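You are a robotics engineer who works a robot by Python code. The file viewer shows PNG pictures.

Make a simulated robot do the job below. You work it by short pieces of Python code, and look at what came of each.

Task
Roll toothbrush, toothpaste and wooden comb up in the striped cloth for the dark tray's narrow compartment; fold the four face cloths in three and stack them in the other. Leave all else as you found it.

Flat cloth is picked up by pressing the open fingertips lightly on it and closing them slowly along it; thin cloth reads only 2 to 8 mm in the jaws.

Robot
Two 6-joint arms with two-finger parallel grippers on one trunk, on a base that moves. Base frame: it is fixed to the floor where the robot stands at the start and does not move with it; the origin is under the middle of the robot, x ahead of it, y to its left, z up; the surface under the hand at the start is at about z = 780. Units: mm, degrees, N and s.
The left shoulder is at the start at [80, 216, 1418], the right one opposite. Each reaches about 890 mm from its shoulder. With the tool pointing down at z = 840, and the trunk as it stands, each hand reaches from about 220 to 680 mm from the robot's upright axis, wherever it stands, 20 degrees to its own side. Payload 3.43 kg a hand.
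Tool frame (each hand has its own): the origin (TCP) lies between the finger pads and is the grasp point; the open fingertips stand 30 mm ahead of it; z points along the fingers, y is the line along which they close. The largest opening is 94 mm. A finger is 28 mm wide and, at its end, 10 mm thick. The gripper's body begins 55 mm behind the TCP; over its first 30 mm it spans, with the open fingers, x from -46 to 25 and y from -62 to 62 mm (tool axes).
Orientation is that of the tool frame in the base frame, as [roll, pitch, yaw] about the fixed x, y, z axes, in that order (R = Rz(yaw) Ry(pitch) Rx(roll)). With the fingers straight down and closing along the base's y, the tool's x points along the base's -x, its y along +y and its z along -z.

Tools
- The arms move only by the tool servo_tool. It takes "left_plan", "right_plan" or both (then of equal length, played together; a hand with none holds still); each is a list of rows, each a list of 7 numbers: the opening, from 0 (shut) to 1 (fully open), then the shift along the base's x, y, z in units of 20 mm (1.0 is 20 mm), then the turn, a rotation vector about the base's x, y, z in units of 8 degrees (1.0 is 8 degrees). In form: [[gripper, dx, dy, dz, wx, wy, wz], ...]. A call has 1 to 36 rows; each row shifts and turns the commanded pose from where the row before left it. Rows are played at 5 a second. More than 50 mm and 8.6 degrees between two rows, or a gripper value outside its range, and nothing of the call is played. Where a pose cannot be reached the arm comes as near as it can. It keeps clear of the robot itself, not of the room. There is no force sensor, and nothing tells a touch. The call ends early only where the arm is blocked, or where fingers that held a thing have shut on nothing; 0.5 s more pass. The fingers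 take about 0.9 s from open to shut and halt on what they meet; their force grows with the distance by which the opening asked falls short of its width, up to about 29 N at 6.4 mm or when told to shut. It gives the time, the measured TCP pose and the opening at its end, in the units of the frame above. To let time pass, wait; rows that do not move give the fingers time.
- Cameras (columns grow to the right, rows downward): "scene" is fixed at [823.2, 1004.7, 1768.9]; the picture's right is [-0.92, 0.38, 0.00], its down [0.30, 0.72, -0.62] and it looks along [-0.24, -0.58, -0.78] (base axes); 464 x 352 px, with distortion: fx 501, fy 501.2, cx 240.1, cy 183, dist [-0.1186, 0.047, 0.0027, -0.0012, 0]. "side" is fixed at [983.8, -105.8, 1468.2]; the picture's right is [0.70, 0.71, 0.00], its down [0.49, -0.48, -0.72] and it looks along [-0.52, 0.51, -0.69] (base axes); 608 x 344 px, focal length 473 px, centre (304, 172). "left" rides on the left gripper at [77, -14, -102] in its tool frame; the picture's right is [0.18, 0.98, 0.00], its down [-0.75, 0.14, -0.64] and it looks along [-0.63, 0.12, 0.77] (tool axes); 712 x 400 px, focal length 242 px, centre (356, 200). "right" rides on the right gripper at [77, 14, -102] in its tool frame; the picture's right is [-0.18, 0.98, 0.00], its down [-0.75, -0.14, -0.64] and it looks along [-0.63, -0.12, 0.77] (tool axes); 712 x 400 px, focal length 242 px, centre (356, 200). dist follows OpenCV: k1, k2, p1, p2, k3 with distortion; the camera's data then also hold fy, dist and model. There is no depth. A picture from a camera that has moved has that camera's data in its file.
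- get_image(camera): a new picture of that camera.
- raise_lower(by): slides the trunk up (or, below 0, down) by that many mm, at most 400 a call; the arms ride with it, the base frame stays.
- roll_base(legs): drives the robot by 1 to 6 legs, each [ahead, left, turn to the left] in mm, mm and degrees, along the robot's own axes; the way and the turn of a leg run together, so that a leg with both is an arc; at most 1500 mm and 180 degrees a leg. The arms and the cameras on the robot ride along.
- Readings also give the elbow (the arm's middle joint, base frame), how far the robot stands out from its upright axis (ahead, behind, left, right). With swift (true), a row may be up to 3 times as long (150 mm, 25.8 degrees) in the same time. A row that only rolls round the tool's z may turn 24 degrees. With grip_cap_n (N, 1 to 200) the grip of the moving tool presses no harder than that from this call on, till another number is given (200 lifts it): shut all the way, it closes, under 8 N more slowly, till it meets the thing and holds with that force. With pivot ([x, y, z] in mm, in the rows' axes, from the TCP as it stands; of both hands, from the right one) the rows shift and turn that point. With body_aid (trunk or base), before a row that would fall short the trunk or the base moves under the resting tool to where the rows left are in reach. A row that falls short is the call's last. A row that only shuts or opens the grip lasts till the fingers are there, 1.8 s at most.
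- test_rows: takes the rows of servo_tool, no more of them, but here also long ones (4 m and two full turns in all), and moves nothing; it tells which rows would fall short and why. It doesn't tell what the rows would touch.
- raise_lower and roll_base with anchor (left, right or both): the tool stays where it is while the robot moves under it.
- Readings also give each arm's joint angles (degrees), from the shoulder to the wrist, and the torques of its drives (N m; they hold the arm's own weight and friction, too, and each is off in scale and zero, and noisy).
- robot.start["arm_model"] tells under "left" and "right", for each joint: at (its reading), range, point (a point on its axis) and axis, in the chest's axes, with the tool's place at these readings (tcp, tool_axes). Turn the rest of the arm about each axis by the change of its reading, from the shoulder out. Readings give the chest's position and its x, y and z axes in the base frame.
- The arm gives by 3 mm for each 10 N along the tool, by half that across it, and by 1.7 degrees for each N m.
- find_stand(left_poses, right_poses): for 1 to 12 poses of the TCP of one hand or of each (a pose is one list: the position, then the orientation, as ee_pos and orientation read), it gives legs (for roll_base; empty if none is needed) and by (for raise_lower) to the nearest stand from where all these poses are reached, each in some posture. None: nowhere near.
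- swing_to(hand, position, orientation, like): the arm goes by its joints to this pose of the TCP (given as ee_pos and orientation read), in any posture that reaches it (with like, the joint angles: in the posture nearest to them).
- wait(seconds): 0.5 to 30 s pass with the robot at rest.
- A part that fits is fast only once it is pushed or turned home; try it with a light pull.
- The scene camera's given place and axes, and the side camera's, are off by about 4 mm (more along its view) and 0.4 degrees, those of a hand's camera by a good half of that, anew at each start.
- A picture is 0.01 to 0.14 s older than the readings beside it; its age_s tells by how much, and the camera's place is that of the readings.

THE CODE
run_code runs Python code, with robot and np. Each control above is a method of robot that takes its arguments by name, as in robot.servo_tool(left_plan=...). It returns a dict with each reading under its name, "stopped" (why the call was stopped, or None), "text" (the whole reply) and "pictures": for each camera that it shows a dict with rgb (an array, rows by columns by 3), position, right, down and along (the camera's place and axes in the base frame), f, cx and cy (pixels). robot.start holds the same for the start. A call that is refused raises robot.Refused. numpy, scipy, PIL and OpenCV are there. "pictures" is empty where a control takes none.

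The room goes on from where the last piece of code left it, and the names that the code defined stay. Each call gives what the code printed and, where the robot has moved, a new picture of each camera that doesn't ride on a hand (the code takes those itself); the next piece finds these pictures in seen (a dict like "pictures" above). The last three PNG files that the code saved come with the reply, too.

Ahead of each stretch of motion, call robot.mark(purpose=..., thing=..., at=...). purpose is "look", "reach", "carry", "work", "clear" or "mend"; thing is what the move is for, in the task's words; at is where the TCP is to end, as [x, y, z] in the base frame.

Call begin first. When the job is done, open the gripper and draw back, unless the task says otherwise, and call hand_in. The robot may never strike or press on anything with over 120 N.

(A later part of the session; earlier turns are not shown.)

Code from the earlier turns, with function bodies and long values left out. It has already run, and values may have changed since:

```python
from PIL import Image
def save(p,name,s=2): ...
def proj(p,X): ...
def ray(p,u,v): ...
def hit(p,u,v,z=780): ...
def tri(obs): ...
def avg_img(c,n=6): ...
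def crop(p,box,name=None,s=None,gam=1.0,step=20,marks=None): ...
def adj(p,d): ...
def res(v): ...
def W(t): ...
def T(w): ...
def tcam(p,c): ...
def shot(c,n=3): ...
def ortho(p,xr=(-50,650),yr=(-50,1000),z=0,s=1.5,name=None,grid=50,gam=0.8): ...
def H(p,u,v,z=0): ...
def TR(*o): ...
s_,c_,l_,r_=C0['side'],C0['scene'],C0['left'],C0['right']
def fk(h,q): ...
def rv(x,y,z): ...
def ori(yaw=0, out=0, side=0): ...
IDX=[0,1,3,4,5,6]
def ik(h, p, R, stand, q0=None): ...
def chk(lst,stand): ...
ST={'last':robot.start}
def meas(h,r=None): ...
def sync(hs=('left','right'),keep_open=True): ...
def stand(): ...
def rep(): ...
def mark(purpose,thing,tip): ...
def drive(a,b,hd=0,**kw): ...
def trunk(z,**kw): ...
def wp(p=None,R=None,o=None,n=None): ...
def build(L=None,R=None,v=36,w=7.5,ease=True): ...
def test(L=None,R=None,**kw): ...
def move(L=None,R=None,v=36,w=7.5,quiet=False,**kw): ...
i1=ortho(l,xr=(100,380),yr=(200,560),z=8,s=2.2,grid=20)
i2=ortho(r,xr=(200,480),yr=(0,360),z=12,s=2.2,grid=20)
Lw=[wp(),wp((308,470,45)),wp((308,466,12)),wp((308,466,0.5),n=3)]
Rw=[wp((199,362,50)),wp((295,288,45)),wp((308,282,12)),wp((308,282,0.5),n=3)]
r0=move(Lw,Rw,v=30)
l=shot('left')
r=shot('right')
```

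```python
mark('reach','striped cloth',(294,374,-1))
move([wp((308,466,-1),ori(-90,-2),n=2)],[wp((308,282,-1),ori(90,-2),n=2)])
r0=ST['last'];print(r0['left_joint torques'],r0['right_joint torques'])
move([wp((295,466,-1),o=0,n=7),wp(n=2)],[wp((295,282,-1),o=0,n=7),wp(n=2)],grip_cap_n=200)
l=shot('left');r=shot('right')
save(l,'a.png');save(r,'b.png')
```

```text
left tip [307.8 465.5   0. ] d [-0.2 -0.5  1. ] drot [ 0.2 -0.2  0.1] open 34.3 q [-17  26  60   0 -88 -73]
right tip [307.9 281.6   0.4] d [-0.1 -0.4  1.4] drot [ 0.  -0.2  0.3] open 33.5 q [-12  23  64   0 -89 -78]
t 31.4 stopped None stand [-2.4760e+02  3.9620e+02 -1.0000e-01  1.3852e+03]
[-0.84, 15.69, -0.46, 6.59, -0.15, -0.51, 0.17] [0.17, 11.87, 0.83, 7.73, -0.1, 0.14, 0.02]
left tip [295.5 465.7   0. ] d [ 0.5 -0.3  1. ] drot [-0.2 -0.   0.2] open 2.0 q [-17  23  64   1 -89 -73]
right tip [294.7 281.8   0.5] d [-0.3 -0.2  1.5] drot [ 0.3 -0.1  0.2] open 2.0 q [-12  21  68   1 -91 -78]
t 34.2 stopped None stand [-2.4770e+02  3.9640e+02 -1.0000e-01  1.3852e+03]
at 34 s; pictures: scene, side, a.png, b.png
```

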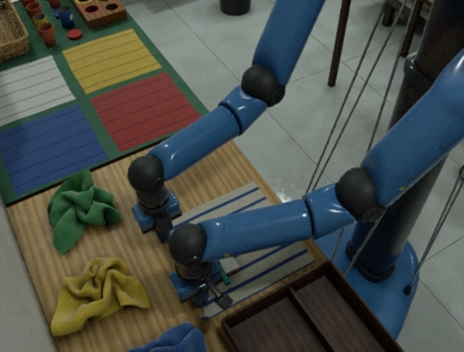

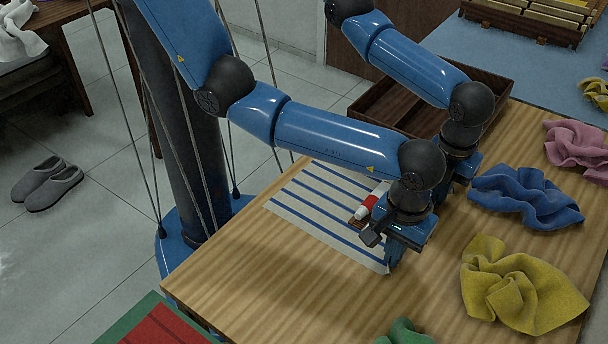

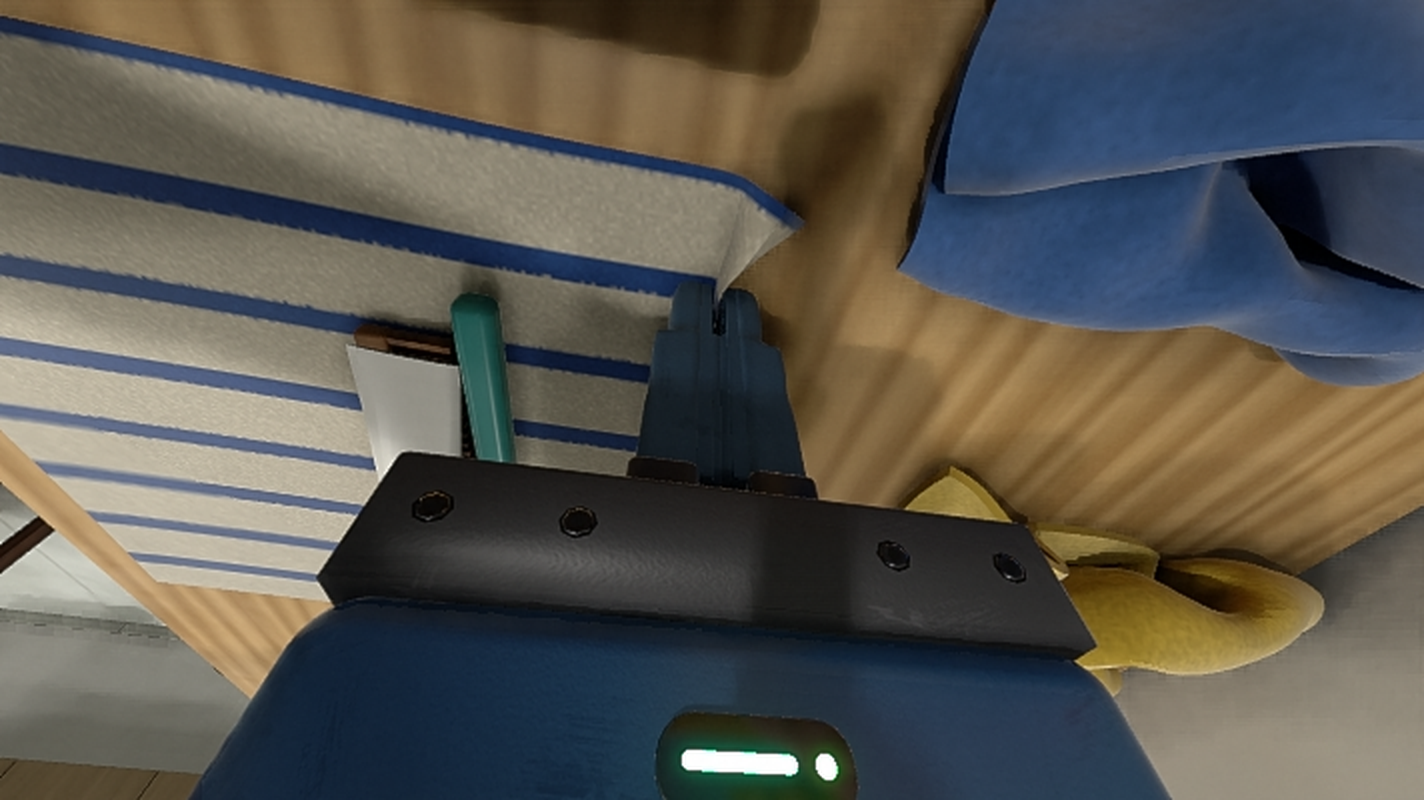

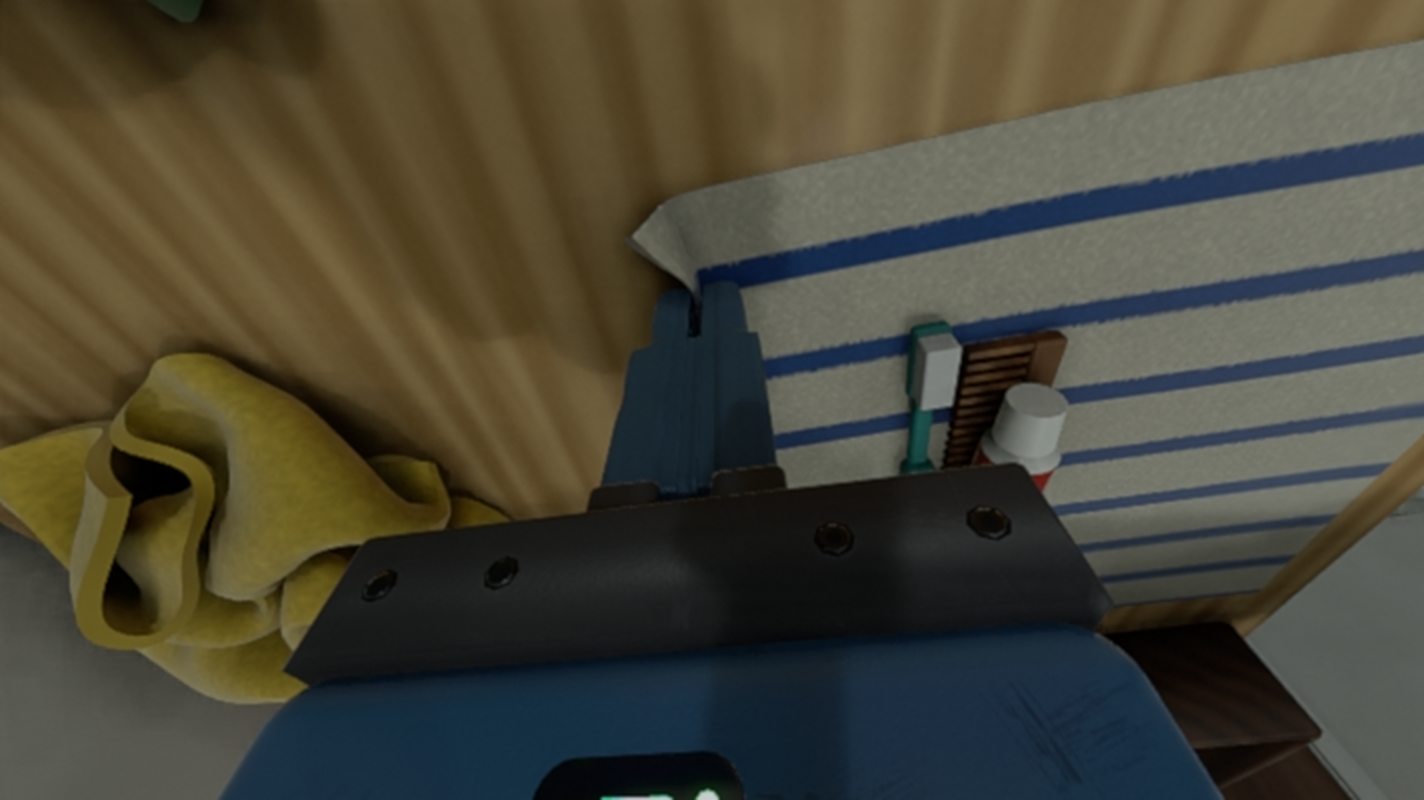

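```python
def both(seq,bl,br,yaw=90):
    # seq: (a,z,out,open,n[,inset])
    L=[];R=[]
    for s in seq:
        a,z,out,o,n=s[:5]; d=s[5] if len(s)>5 else 0
        L.append(wp((a,bl-d,z),ori(-yaw,out),o,n)); R.append(wp((a,br+d,z),ori(yaw,out),o,n))
    return L,R
mark('work','striped cloth',(175,374,14))
Lw,Rw=both([(287,25,3,0,2),(255,52,15,0,3,1),(212,56,28,0,3,2),(183,38,38,0,3,3),(176,16,45,0,3,4)],466,282)
test(Lw,Rw)
move(Lw,Rw)
l=shot('left');r=shot('right')
save(l,'a.png');save(r,'b.png')
```

```text
rows 14
every row is in reach
left tip [175.3 461.8  15.7] d [-0.7 -0.2 -0.3] drot [-0.1  0.2  0.1] open 2.0 q [-40 -19 103 -35 -53 -36]
right tip [174.7 285.9  15.4] d [-1.3 -0.1 -0.6] drot [0.2 0.1 0.1] open 2.0 q [-31 -23 106 -30 -46 -46]
t 37.4 stopped None stand [-2.4730e+02  3.9630e+02 -1.0000e-01  1.3852e+03]
at 38 s; pictures: scene, side, a.png, b.png
```

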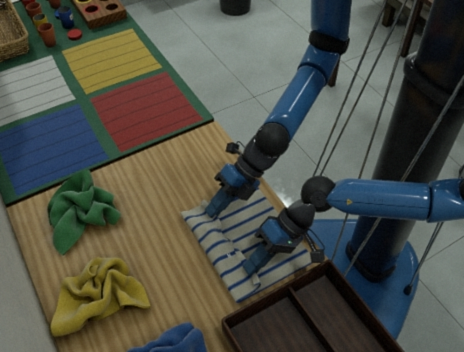

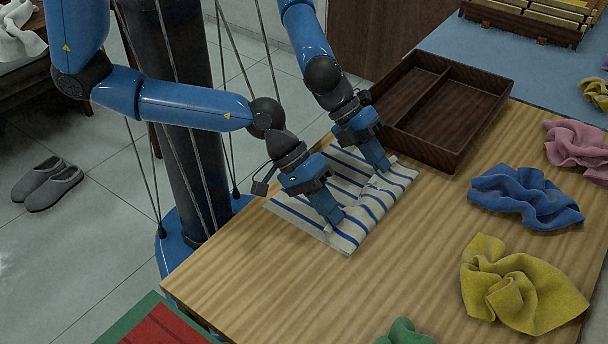

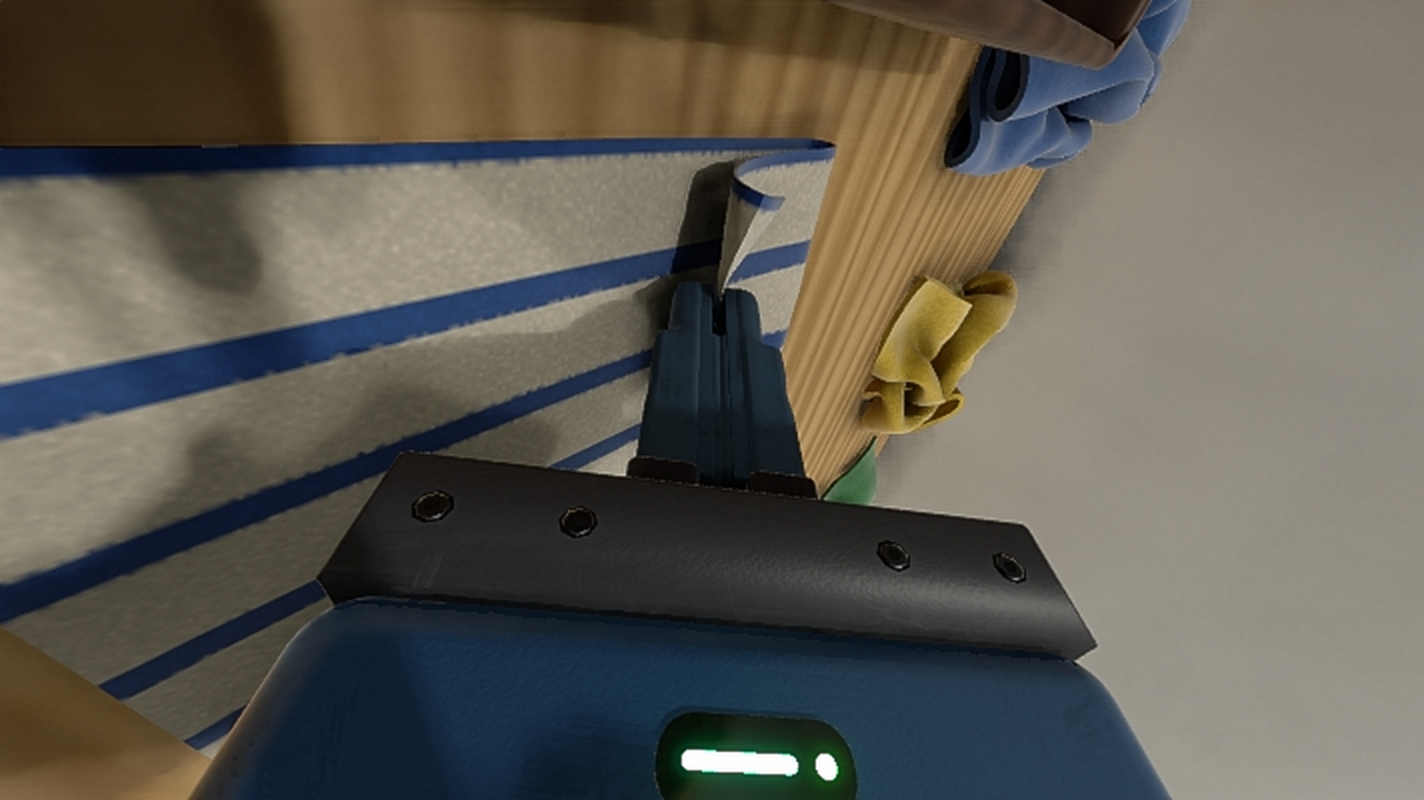

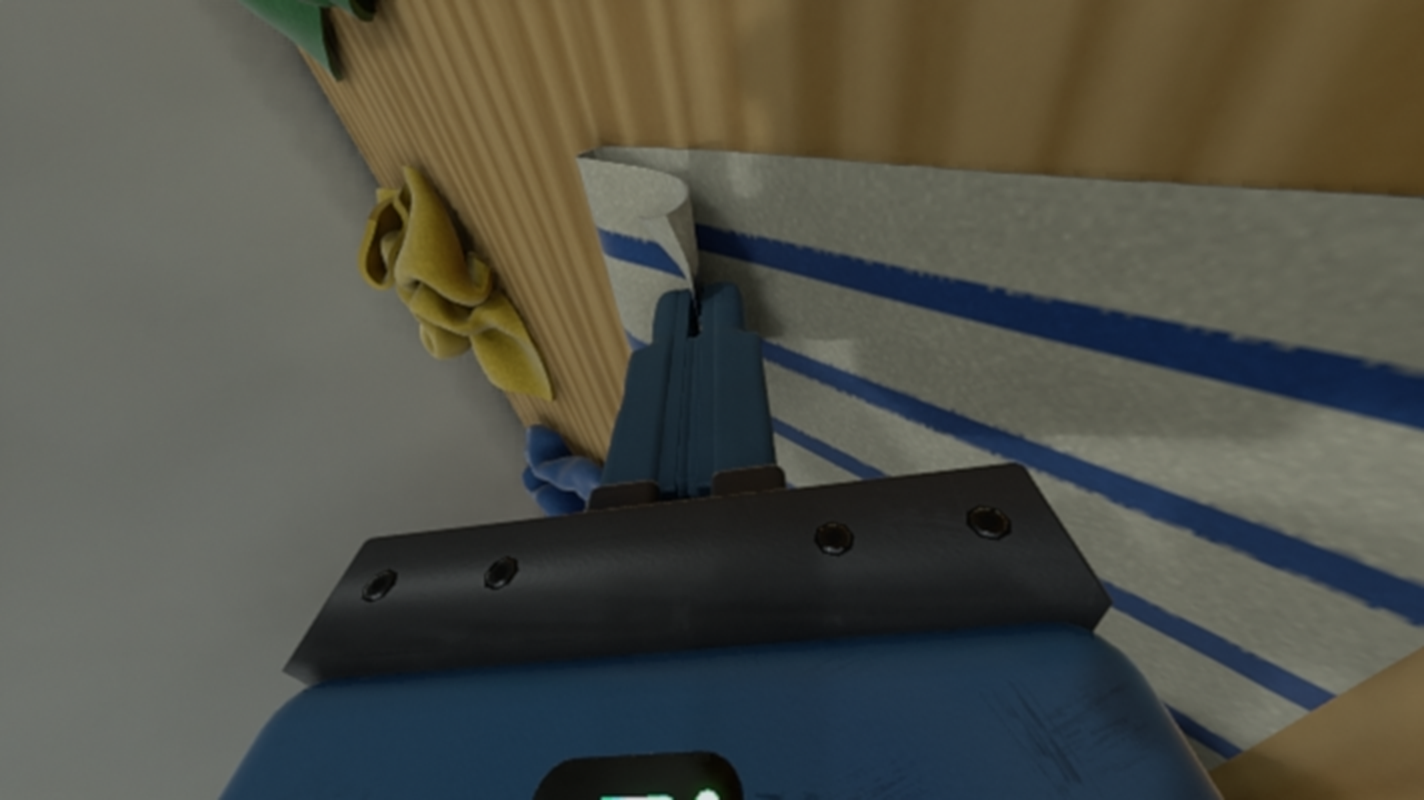

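```python
def look(box_s=(250,120,470,290),box_c=(140,160,340,330),name='a.png'):
    global s_,c_
    s_=shot('side',5);c_=shot('scene',5)
    i1=crop(s_,box_s,s=4,gam=.8);i2=crop(c_,box_c,s=4,gam=.7)
    h=max(i1.shape[0],i2.shape[0]); pad=lambda i:np.pad(i,((0,h-i.shape[0]),(0,0),(0,0)))
    Image.fromarray(np.hstack([pad(i1),pad(i2)])).save(name)
def orth2(xr,yr,z=0,s=2,name='b.png',grid=20):
    Image.fromarray(np.hstack([ortho(s_,xr,yr,z,s,grid=grid),ortho(c_,xr,yr,z,s,grid=grid)])).save(name)
look(); orth2((0,340),(180,560),10)
```

```text
at 38 s; pictures: a.png, b.png
```

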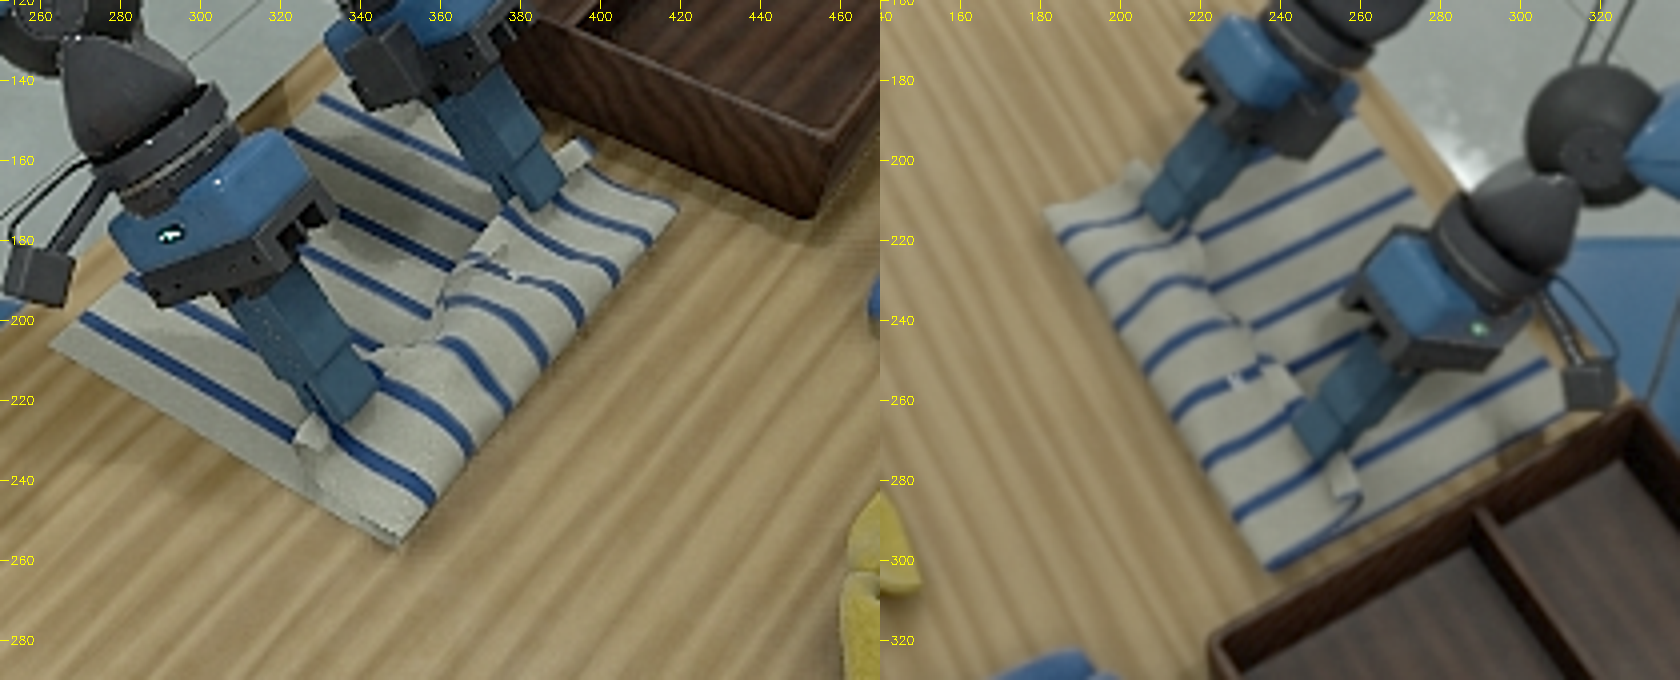

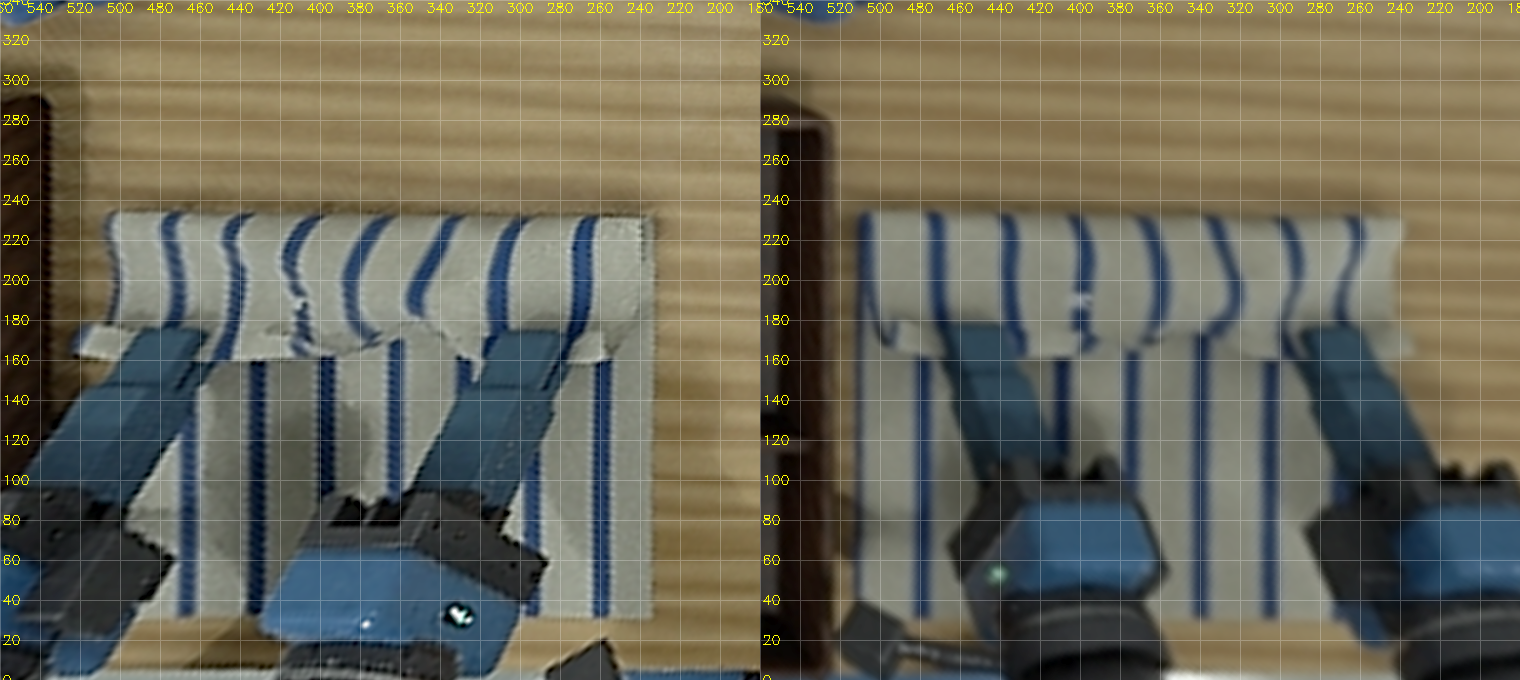

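```python
mark('clear','striped cloth',(150,374,40))
Lw,Rw=both([(186,13,45,0,2,5),(186,15,45,14,2,5),(186,15,45,14,1,5),(158,30,40,16,3,4),(90,50,15,34,4,0)],466,282)
test(Lw,Rw)
move(Lw,Rw)
look(); orth2((0,340),(180,560),10)
l=shot('left');r=shot('right')
Image.fromarray(np.vstack([l['rgb'],r['rgb']])).resize((1068,1200)).save('c.png')
```

```text
rows 12
every row is in reach
left tip [ 90.2 465.6  50.6] d [ 0.2 -0.4  0.6] drot [-0.1  0.2 -0.1] open 34.3 q [-36 -17 119  -9 -90 -54]
right tip [ 89.1 281.8  50.4] d [-0.9 -0.2  0.4] drot [-0.   0.3  0.2] open 33.9 q [-27 -22 122  -7 -88 -64]
t 40.5 stopped None stand [-2.4690e+02  3.9640e+02 -1.0000e-01  1.3852e+03]
at 40 s; pictures: scene, side, a.png, b.png, c.png
```

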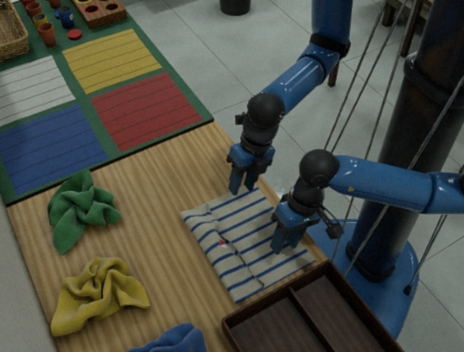

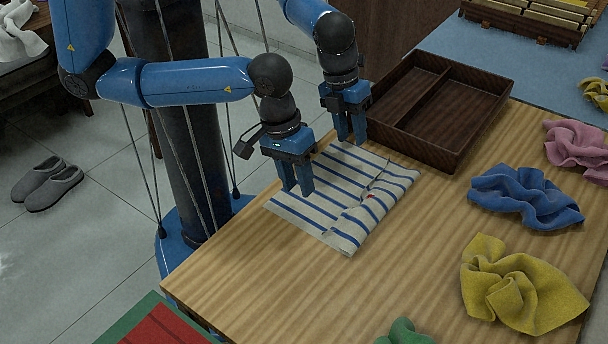

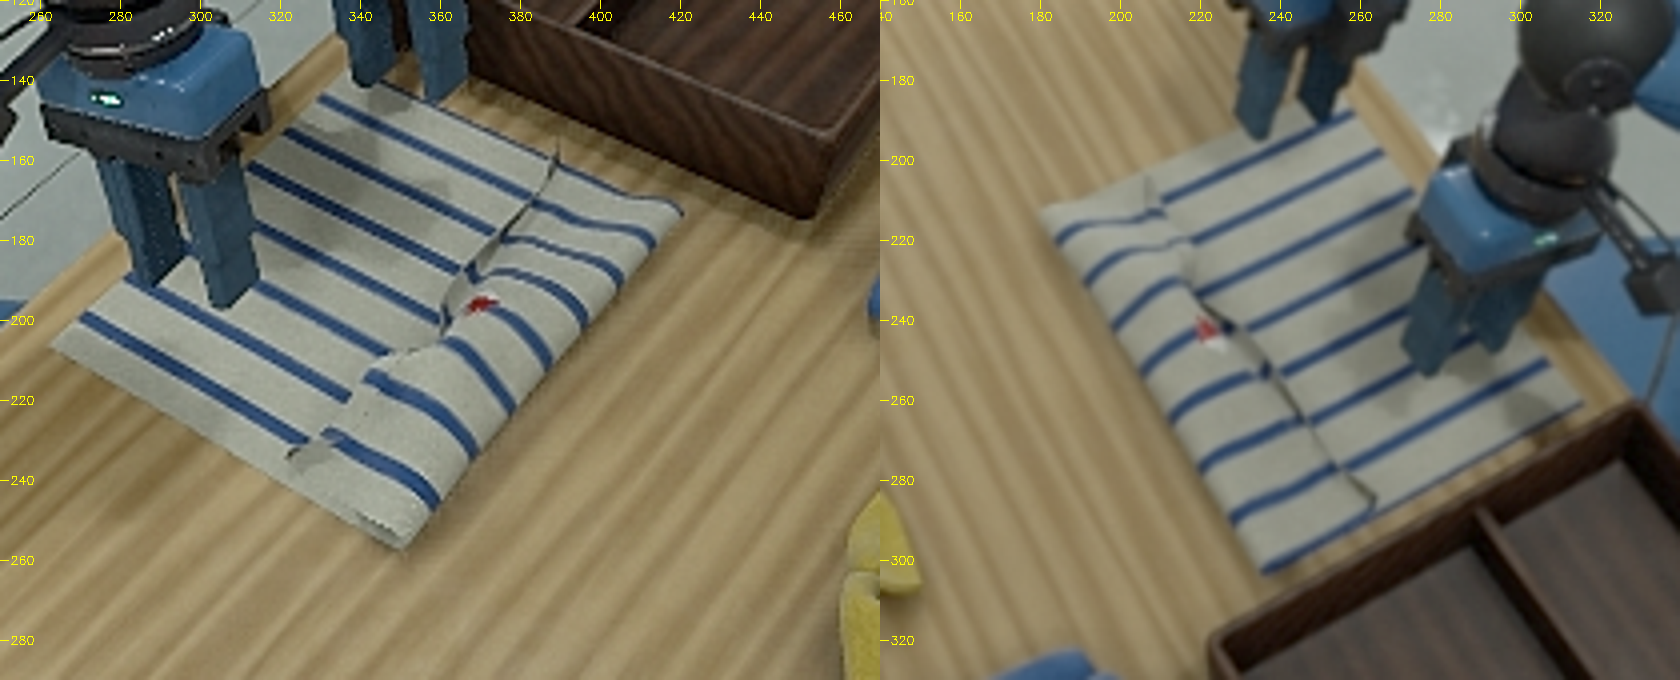

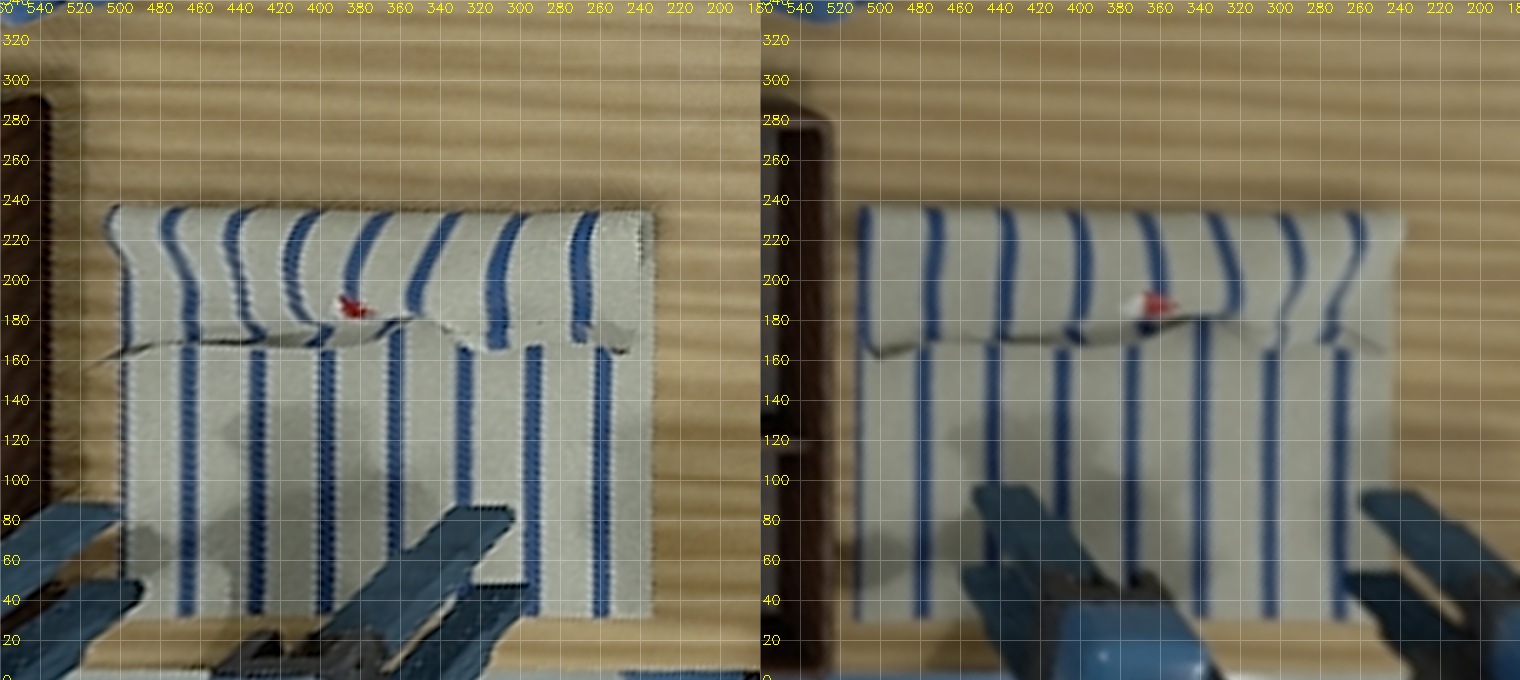

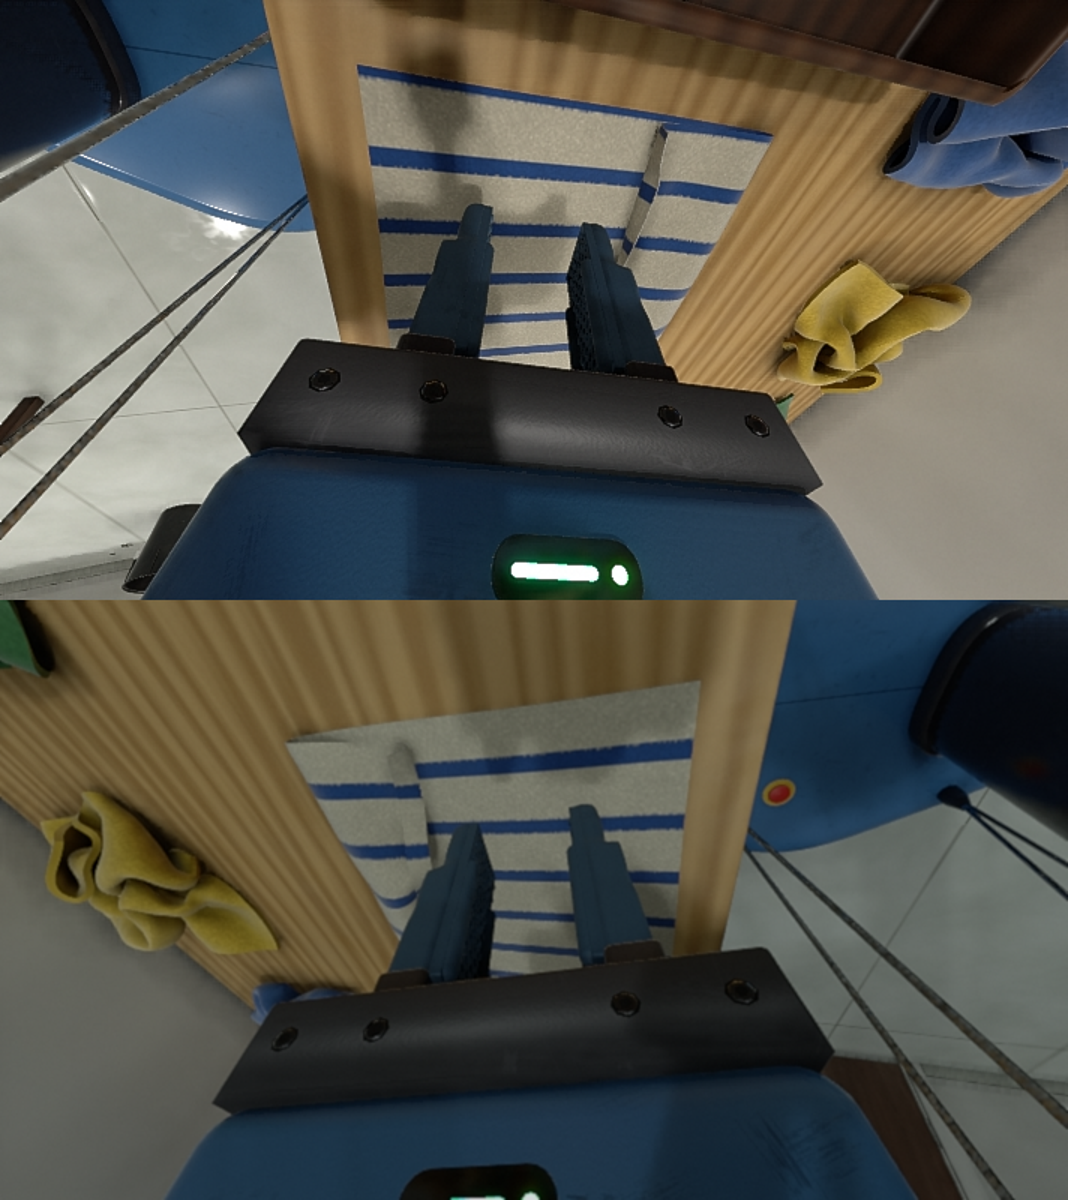

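```python
def orthH(xr,yrL,yrR,z=0,s=2.2,name='c.png',grid=20):
    Image.fromarray(np.hstack([ortho(l,xr,yrL,z,s,grid=grid),ortho(r,xr,yrR,z,s,grid=grid,gam=.6)])).save(name)
orthH((-20,280),(340,560),(190,410),1,3)
```

```text
at 40 s; pictures: c.png
```

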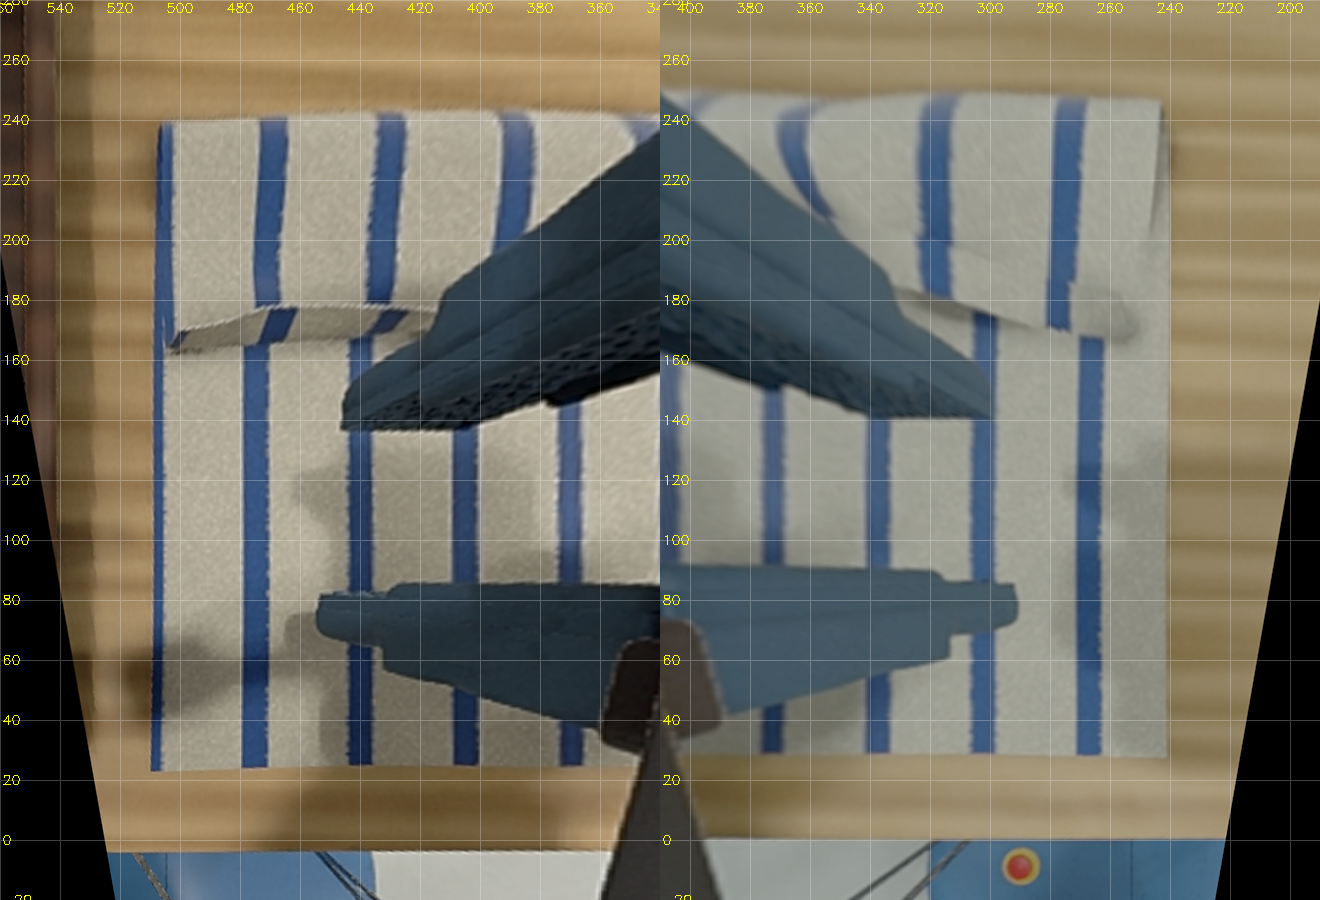

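```python
mark('reach','striped cloth',(50,374,-1))
Lw,Rw=both([(41,16,3,32,3),(38.5,-1,2,32,3)],466,282)
test(Lw,Rw)
move(Lw,Rw)
Lw,Rw=both([(50.5,-1,2,0,7),(50.5,-1,2,0,2)],466,282)
move(Lw,Rw)
l=shot('left');r=shot('right')
Image.fromarray(np.vstack([l['rgb'],r['rgb']])).resize((1068,1200)).save('c.png')
Lw,Rw=both([(57,35,0,0,2),(98,88,-8,0,3,1),(165,120,-18,0,3,2),(225,112,-26,0,3,3),(272,72,-30,0,3,4)],466,282)
test(Lw,Rw)
```

```text
rows 6
every row is in reach
left tip [3.810e+01 4.662e+02 1.000e-01] d [-0.4  0.2  1.1] drot [ 0.4  0.2 -0.1] open 31.6 q [-37 -17 112  -1 -93 -54]
right tip [ 37.1 281.    0.4] d [-1.4 -1.   1.4] drot [0.1 0.1 0.2] open 30.8 q [-27 -22 115  -1 -92 -63]
t 42.1 stopped None stand [-2.4780e+02  3.9630e+02 -1.0000e-01  1.3853e+03]
left tip [5.020e+01 4.655e+02 1.000e-01] d [-0.3 -0.5  1.1] drot [ 0.   0.2 -0.2] open 5.5 q [-35 -16 110  -1 -93 -56]
right tip [ 49.  281.4   0.5] d [-1.5 -0.6  1.5] drot [ 0.1 -0.1 -0.1] open 2.0 q [-26 -20 114  -1 -92 -64]
t 44.5 stopped None stand [-2.4820e+02  3.9640e+02 -1.0000e-01  1.3852e+03]
rows 14
left hand would fall short: row 5, 6, 7, 8, 9, 10, 11 (row 5: joint 5 at its end (1 is at the shoulder); short by 14.0 mm and 2.0 degrees; another posture of the arm reaches the last pose; with body_aid the robot looks for a place from which the rows are in reach)
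right hand would fall short: row 5, 6, 7, 8, 9, 10, 11 (row 5: joint 5 at its end (1 is at the shoulder); short by 16.0 mm and 2.0 degrees; another posture of the arm reaches the last pose; with body_aid the robot looks for a place from which the rows are in reach)
at 45 s; pictures: scene, side, c.png
```

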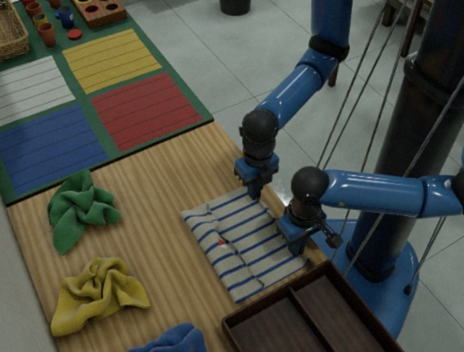

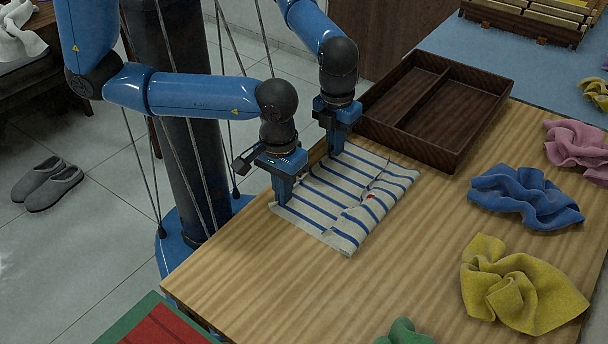

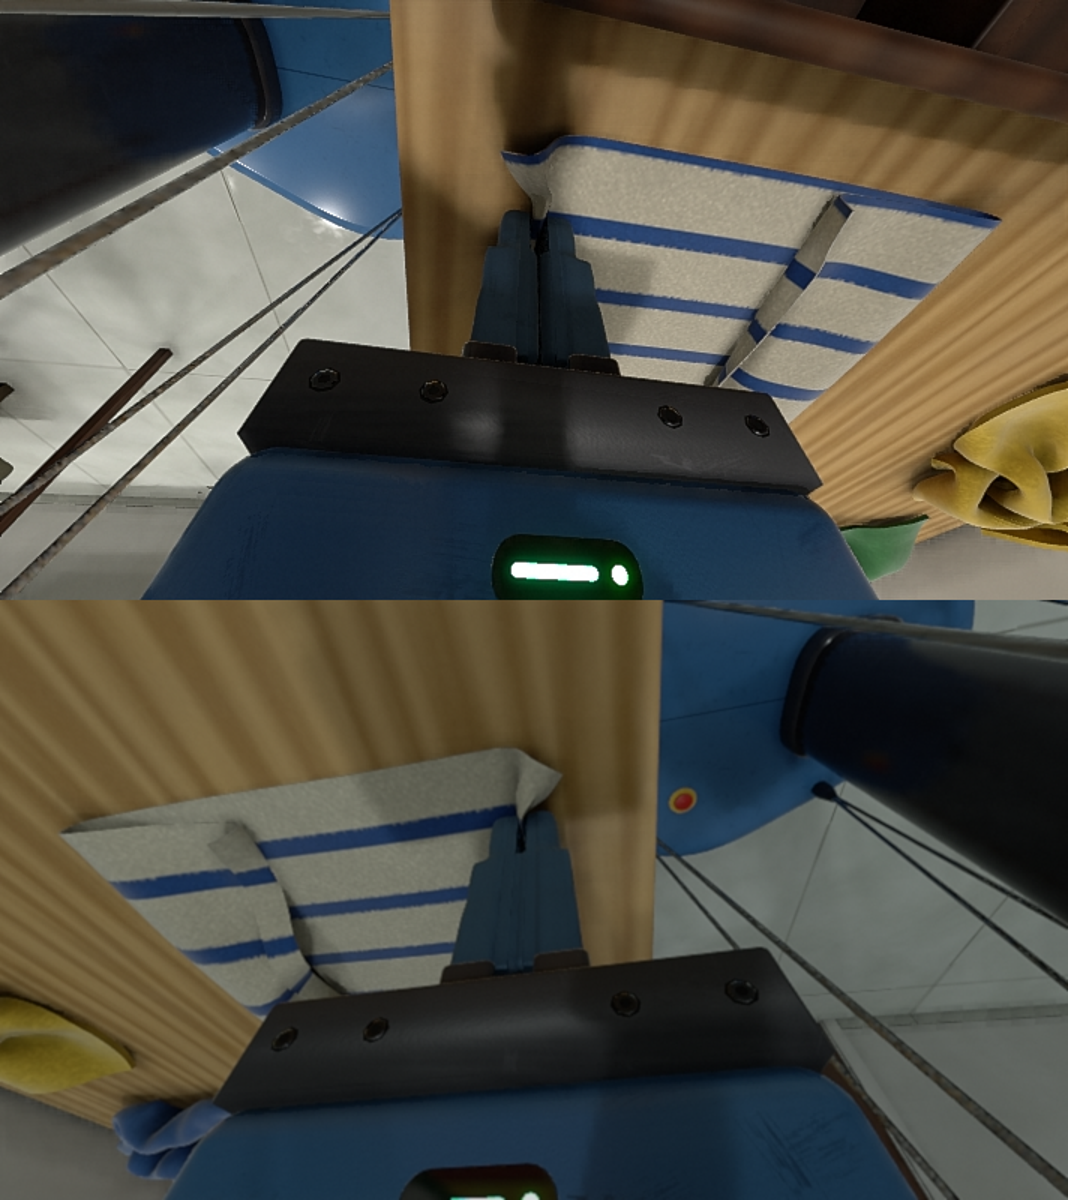

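```python
Lw,Rw=both([(57,35,2,0,2),(98,88,3,0,3,1),(165,120,2,0,3,2),(228,110,-6,0,3,3),(276,66,-22,0,3,4)],466,282)
t=test(Lw,Rw)
if 'every row' in t:
    mark('work','striped cloth',(276,374,66))
    move(Lw,Rw)
    look()
    l=shot('left');r=shot('right')
    Image.fromarray(np.vstack([l['rgb'],r['rgb']])).resize((1068,1200)).save('c.png')
```

```text
rows 14
left hand would fall short: row 9, 12 (row 9: joint 5 at its end (1 is at the shoulder); short by 11.0 mm and 2.0 degrees; another posture of the arm reaches the last pose; with body_aid the robot looks for a place from which the rows are in reach)
right hand would fall short: row 9, 10, 12 (row 9: joint 5 at its end (1 is at the shoulder); short by 19.0 mm and 2.0 degrees; another posture of the arm reaches the last pose; with body_aid the robot looks for a place from which the rows are in reach)
at 45 s; pictures: scene, side
```

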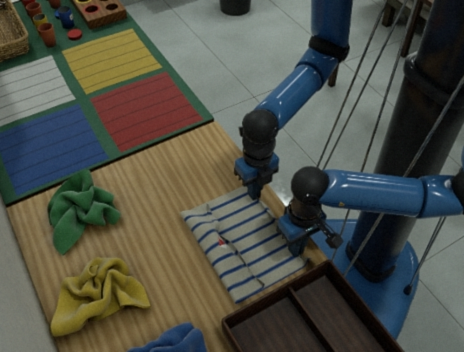

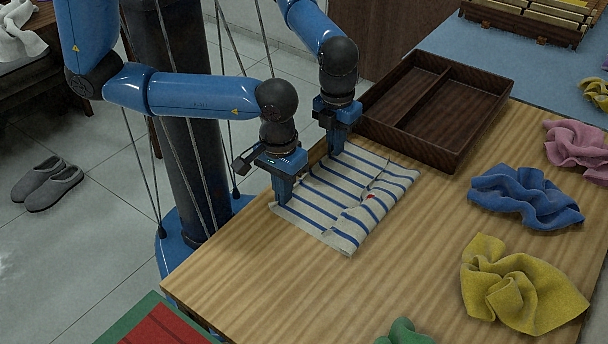

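```python
def qpath(L=None,R=None,st=None,step=1,**kw):
    out=build(L,R,**kw); st=st or stand()
    for h,(rows,poses) in out.items():
        q=ST['last'][h+'_joint angles']; Q=[];E=[]
        for p in poses[::step]:
            q,e,el=ik(h,p[0]-30*p[1][:,2],p[1],st,q); Q.append(q[IDX]);E.append(e)
        Q=np.array(Q); print(h,'maxerr',round(max(E),1),'at',int(np.argmax(E)),'qmin',np.round(Q.min(0)).astype(int),'qmax',np.round(Q.max(0)).astype(int))
Lw,Rw=both([(57,35,2,0,2),(98,88,5,0,3,1),(165,120,6,0,3,2),(228,110,0,0,3,3),(279,60,-16,0,3,4)],466,282)
qpath(Lw,Rw)
t=test(Lw,Rw)
if 'every row' in t:
    mark('work','striped cloth',(279,374,60))
    move(Lw,Rw)
    look()
    l=shot('left');r=shot('right')
    Image.fromarray(np.vstack([l['rgb'],r['rgb']])).resize((1068,1200)).save('c.png')
```

```text
left maxerr 0.0 at 11 qmin [ -34  -16   62   -3 -113  -73] qmax [-16  30 121   5 -96 -56]
right maxerr 0.0 at 11 qmin [ -26  -19   65   -2 -114  -78] qmax [-12  28 124   3 -95 -65]
rows 14
every row is in reach
left tip [279.6 461.9  60.7] d [ 0.6 -0.1  0.7] drot [-0.2 -0.1  0. ] open 2.3 q [ -16   30   62    5 -108  -73]
right tip [278.3 285.2  59.4] d [-0.7 -0.8 -0.6] drot [-0.1 -0.2  0. ] open 2.0 q [ -12   28   66    3 -109  -78]
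t 47.9 stopped None stand [-2.4730e+02  3.9630e+02 -1.0000e-01  1.3852e+03]
at 48 s; pictures: scene, side, a.png, c.png
```

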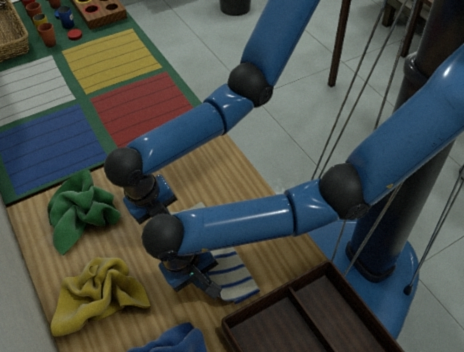

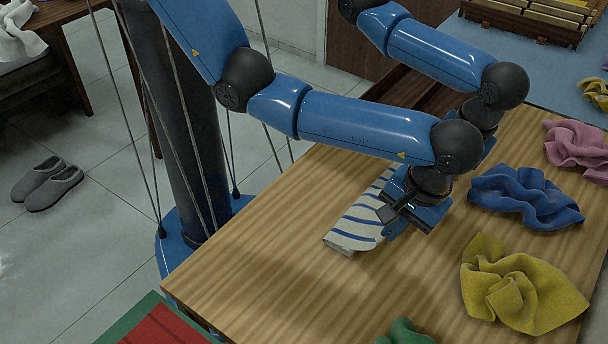

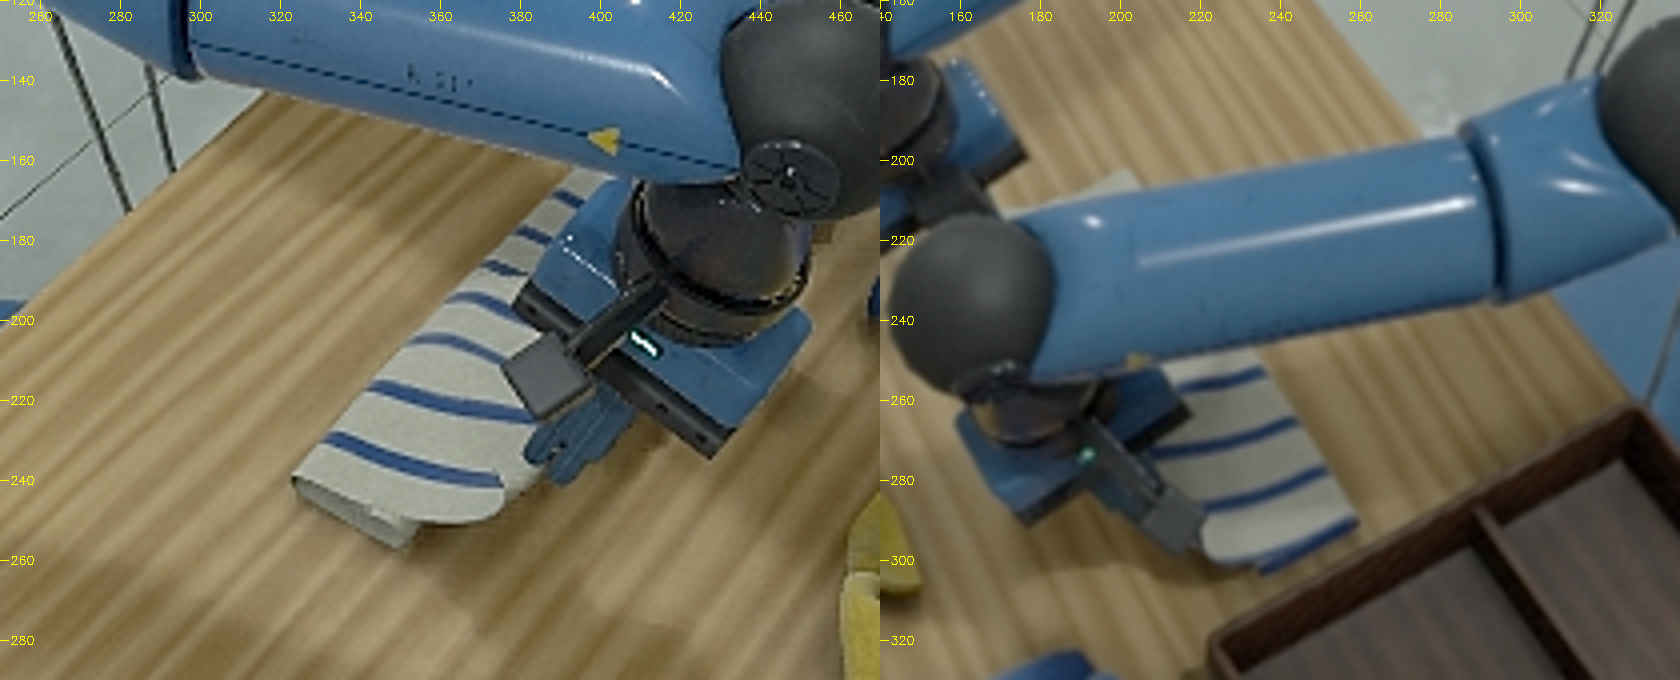

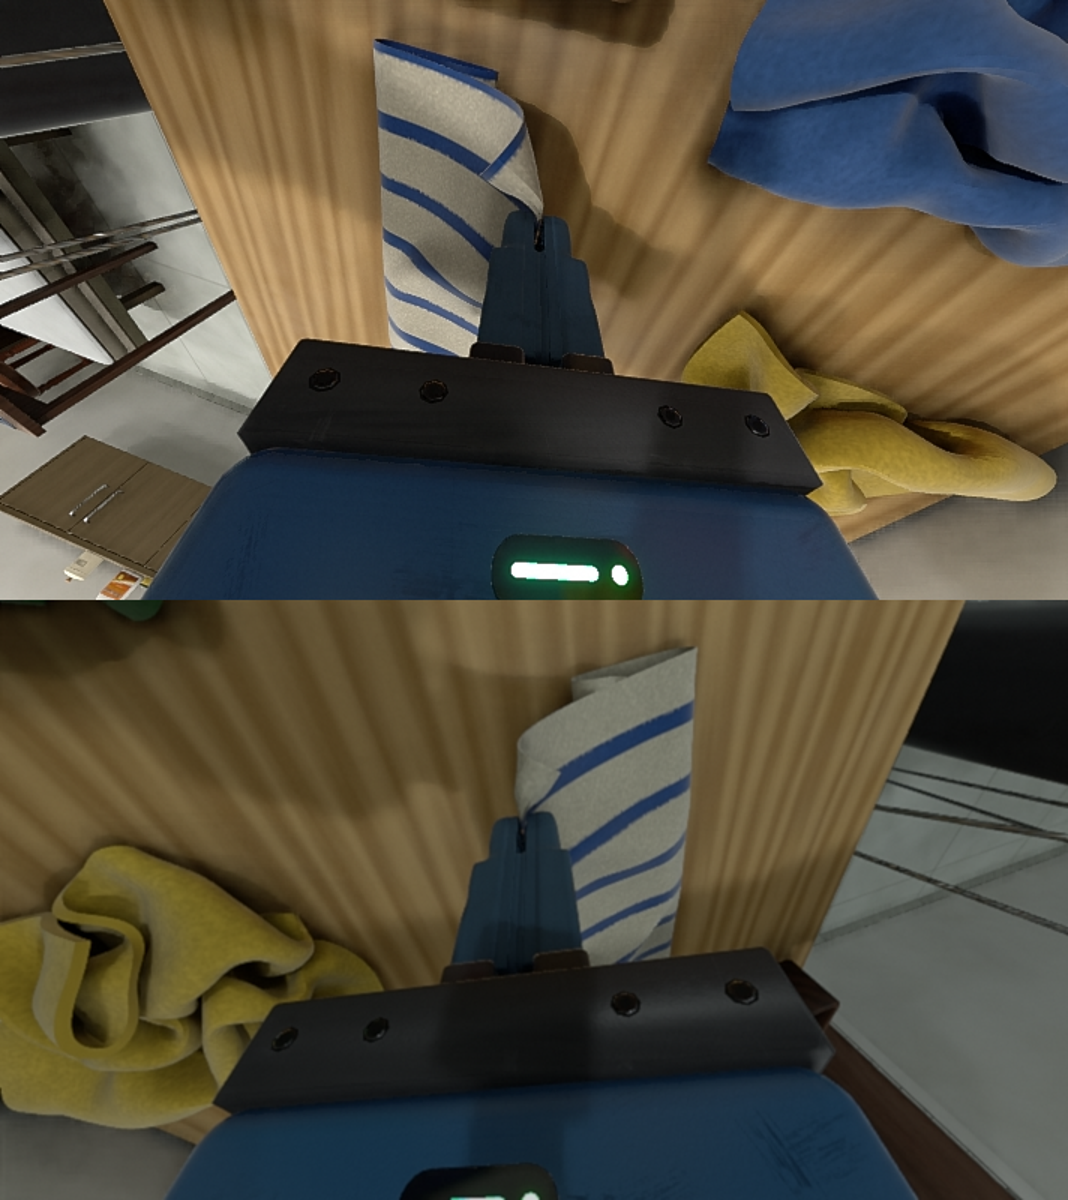

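```python
mark('work','striped cloth',(296,374,18))
Lw,Rw=both([(292,36,-20,0,2,4),(297,16,-22,0,2,4),(297,16,-22,14,2,4),(297,16,-22,14,1,4),(326,14,-18,14,3,4),(325,60,-5,50,3,10)],466,282)
qpath(Lw,Rw)
t=test(Lw,Rw)
if 'every row' in t:
    move(Lw,Rw)
    look()
    l=shot('left');r=shot('right')
    Image.fromarray(np.vstack([l['rgb'],r['rgb']])).resize((1068,1200)).save('b.png')
    orthH((120,360),(320,560),(190,430),8,3)
```

```text
left maxerr 5.0 at 9 qmin [ -17   31   12    1 -104  -77] qmax [-15  52  63   6 -81 -73]
right maxerr 0.0 at 2 qmin [ -12   29   17    1 -106  -80] qmax [-11  50  66   4 -84 -78]
rows 13
left hand would fall short: row 9 (row 9: the arm is stretched; short by 10.0 mm and 1.0 degrees; another posture of the arm reaches the last pose; with body_aid the robot looks for a place from which the rows are in reach)
at 48 s; pictures: scene, side
```

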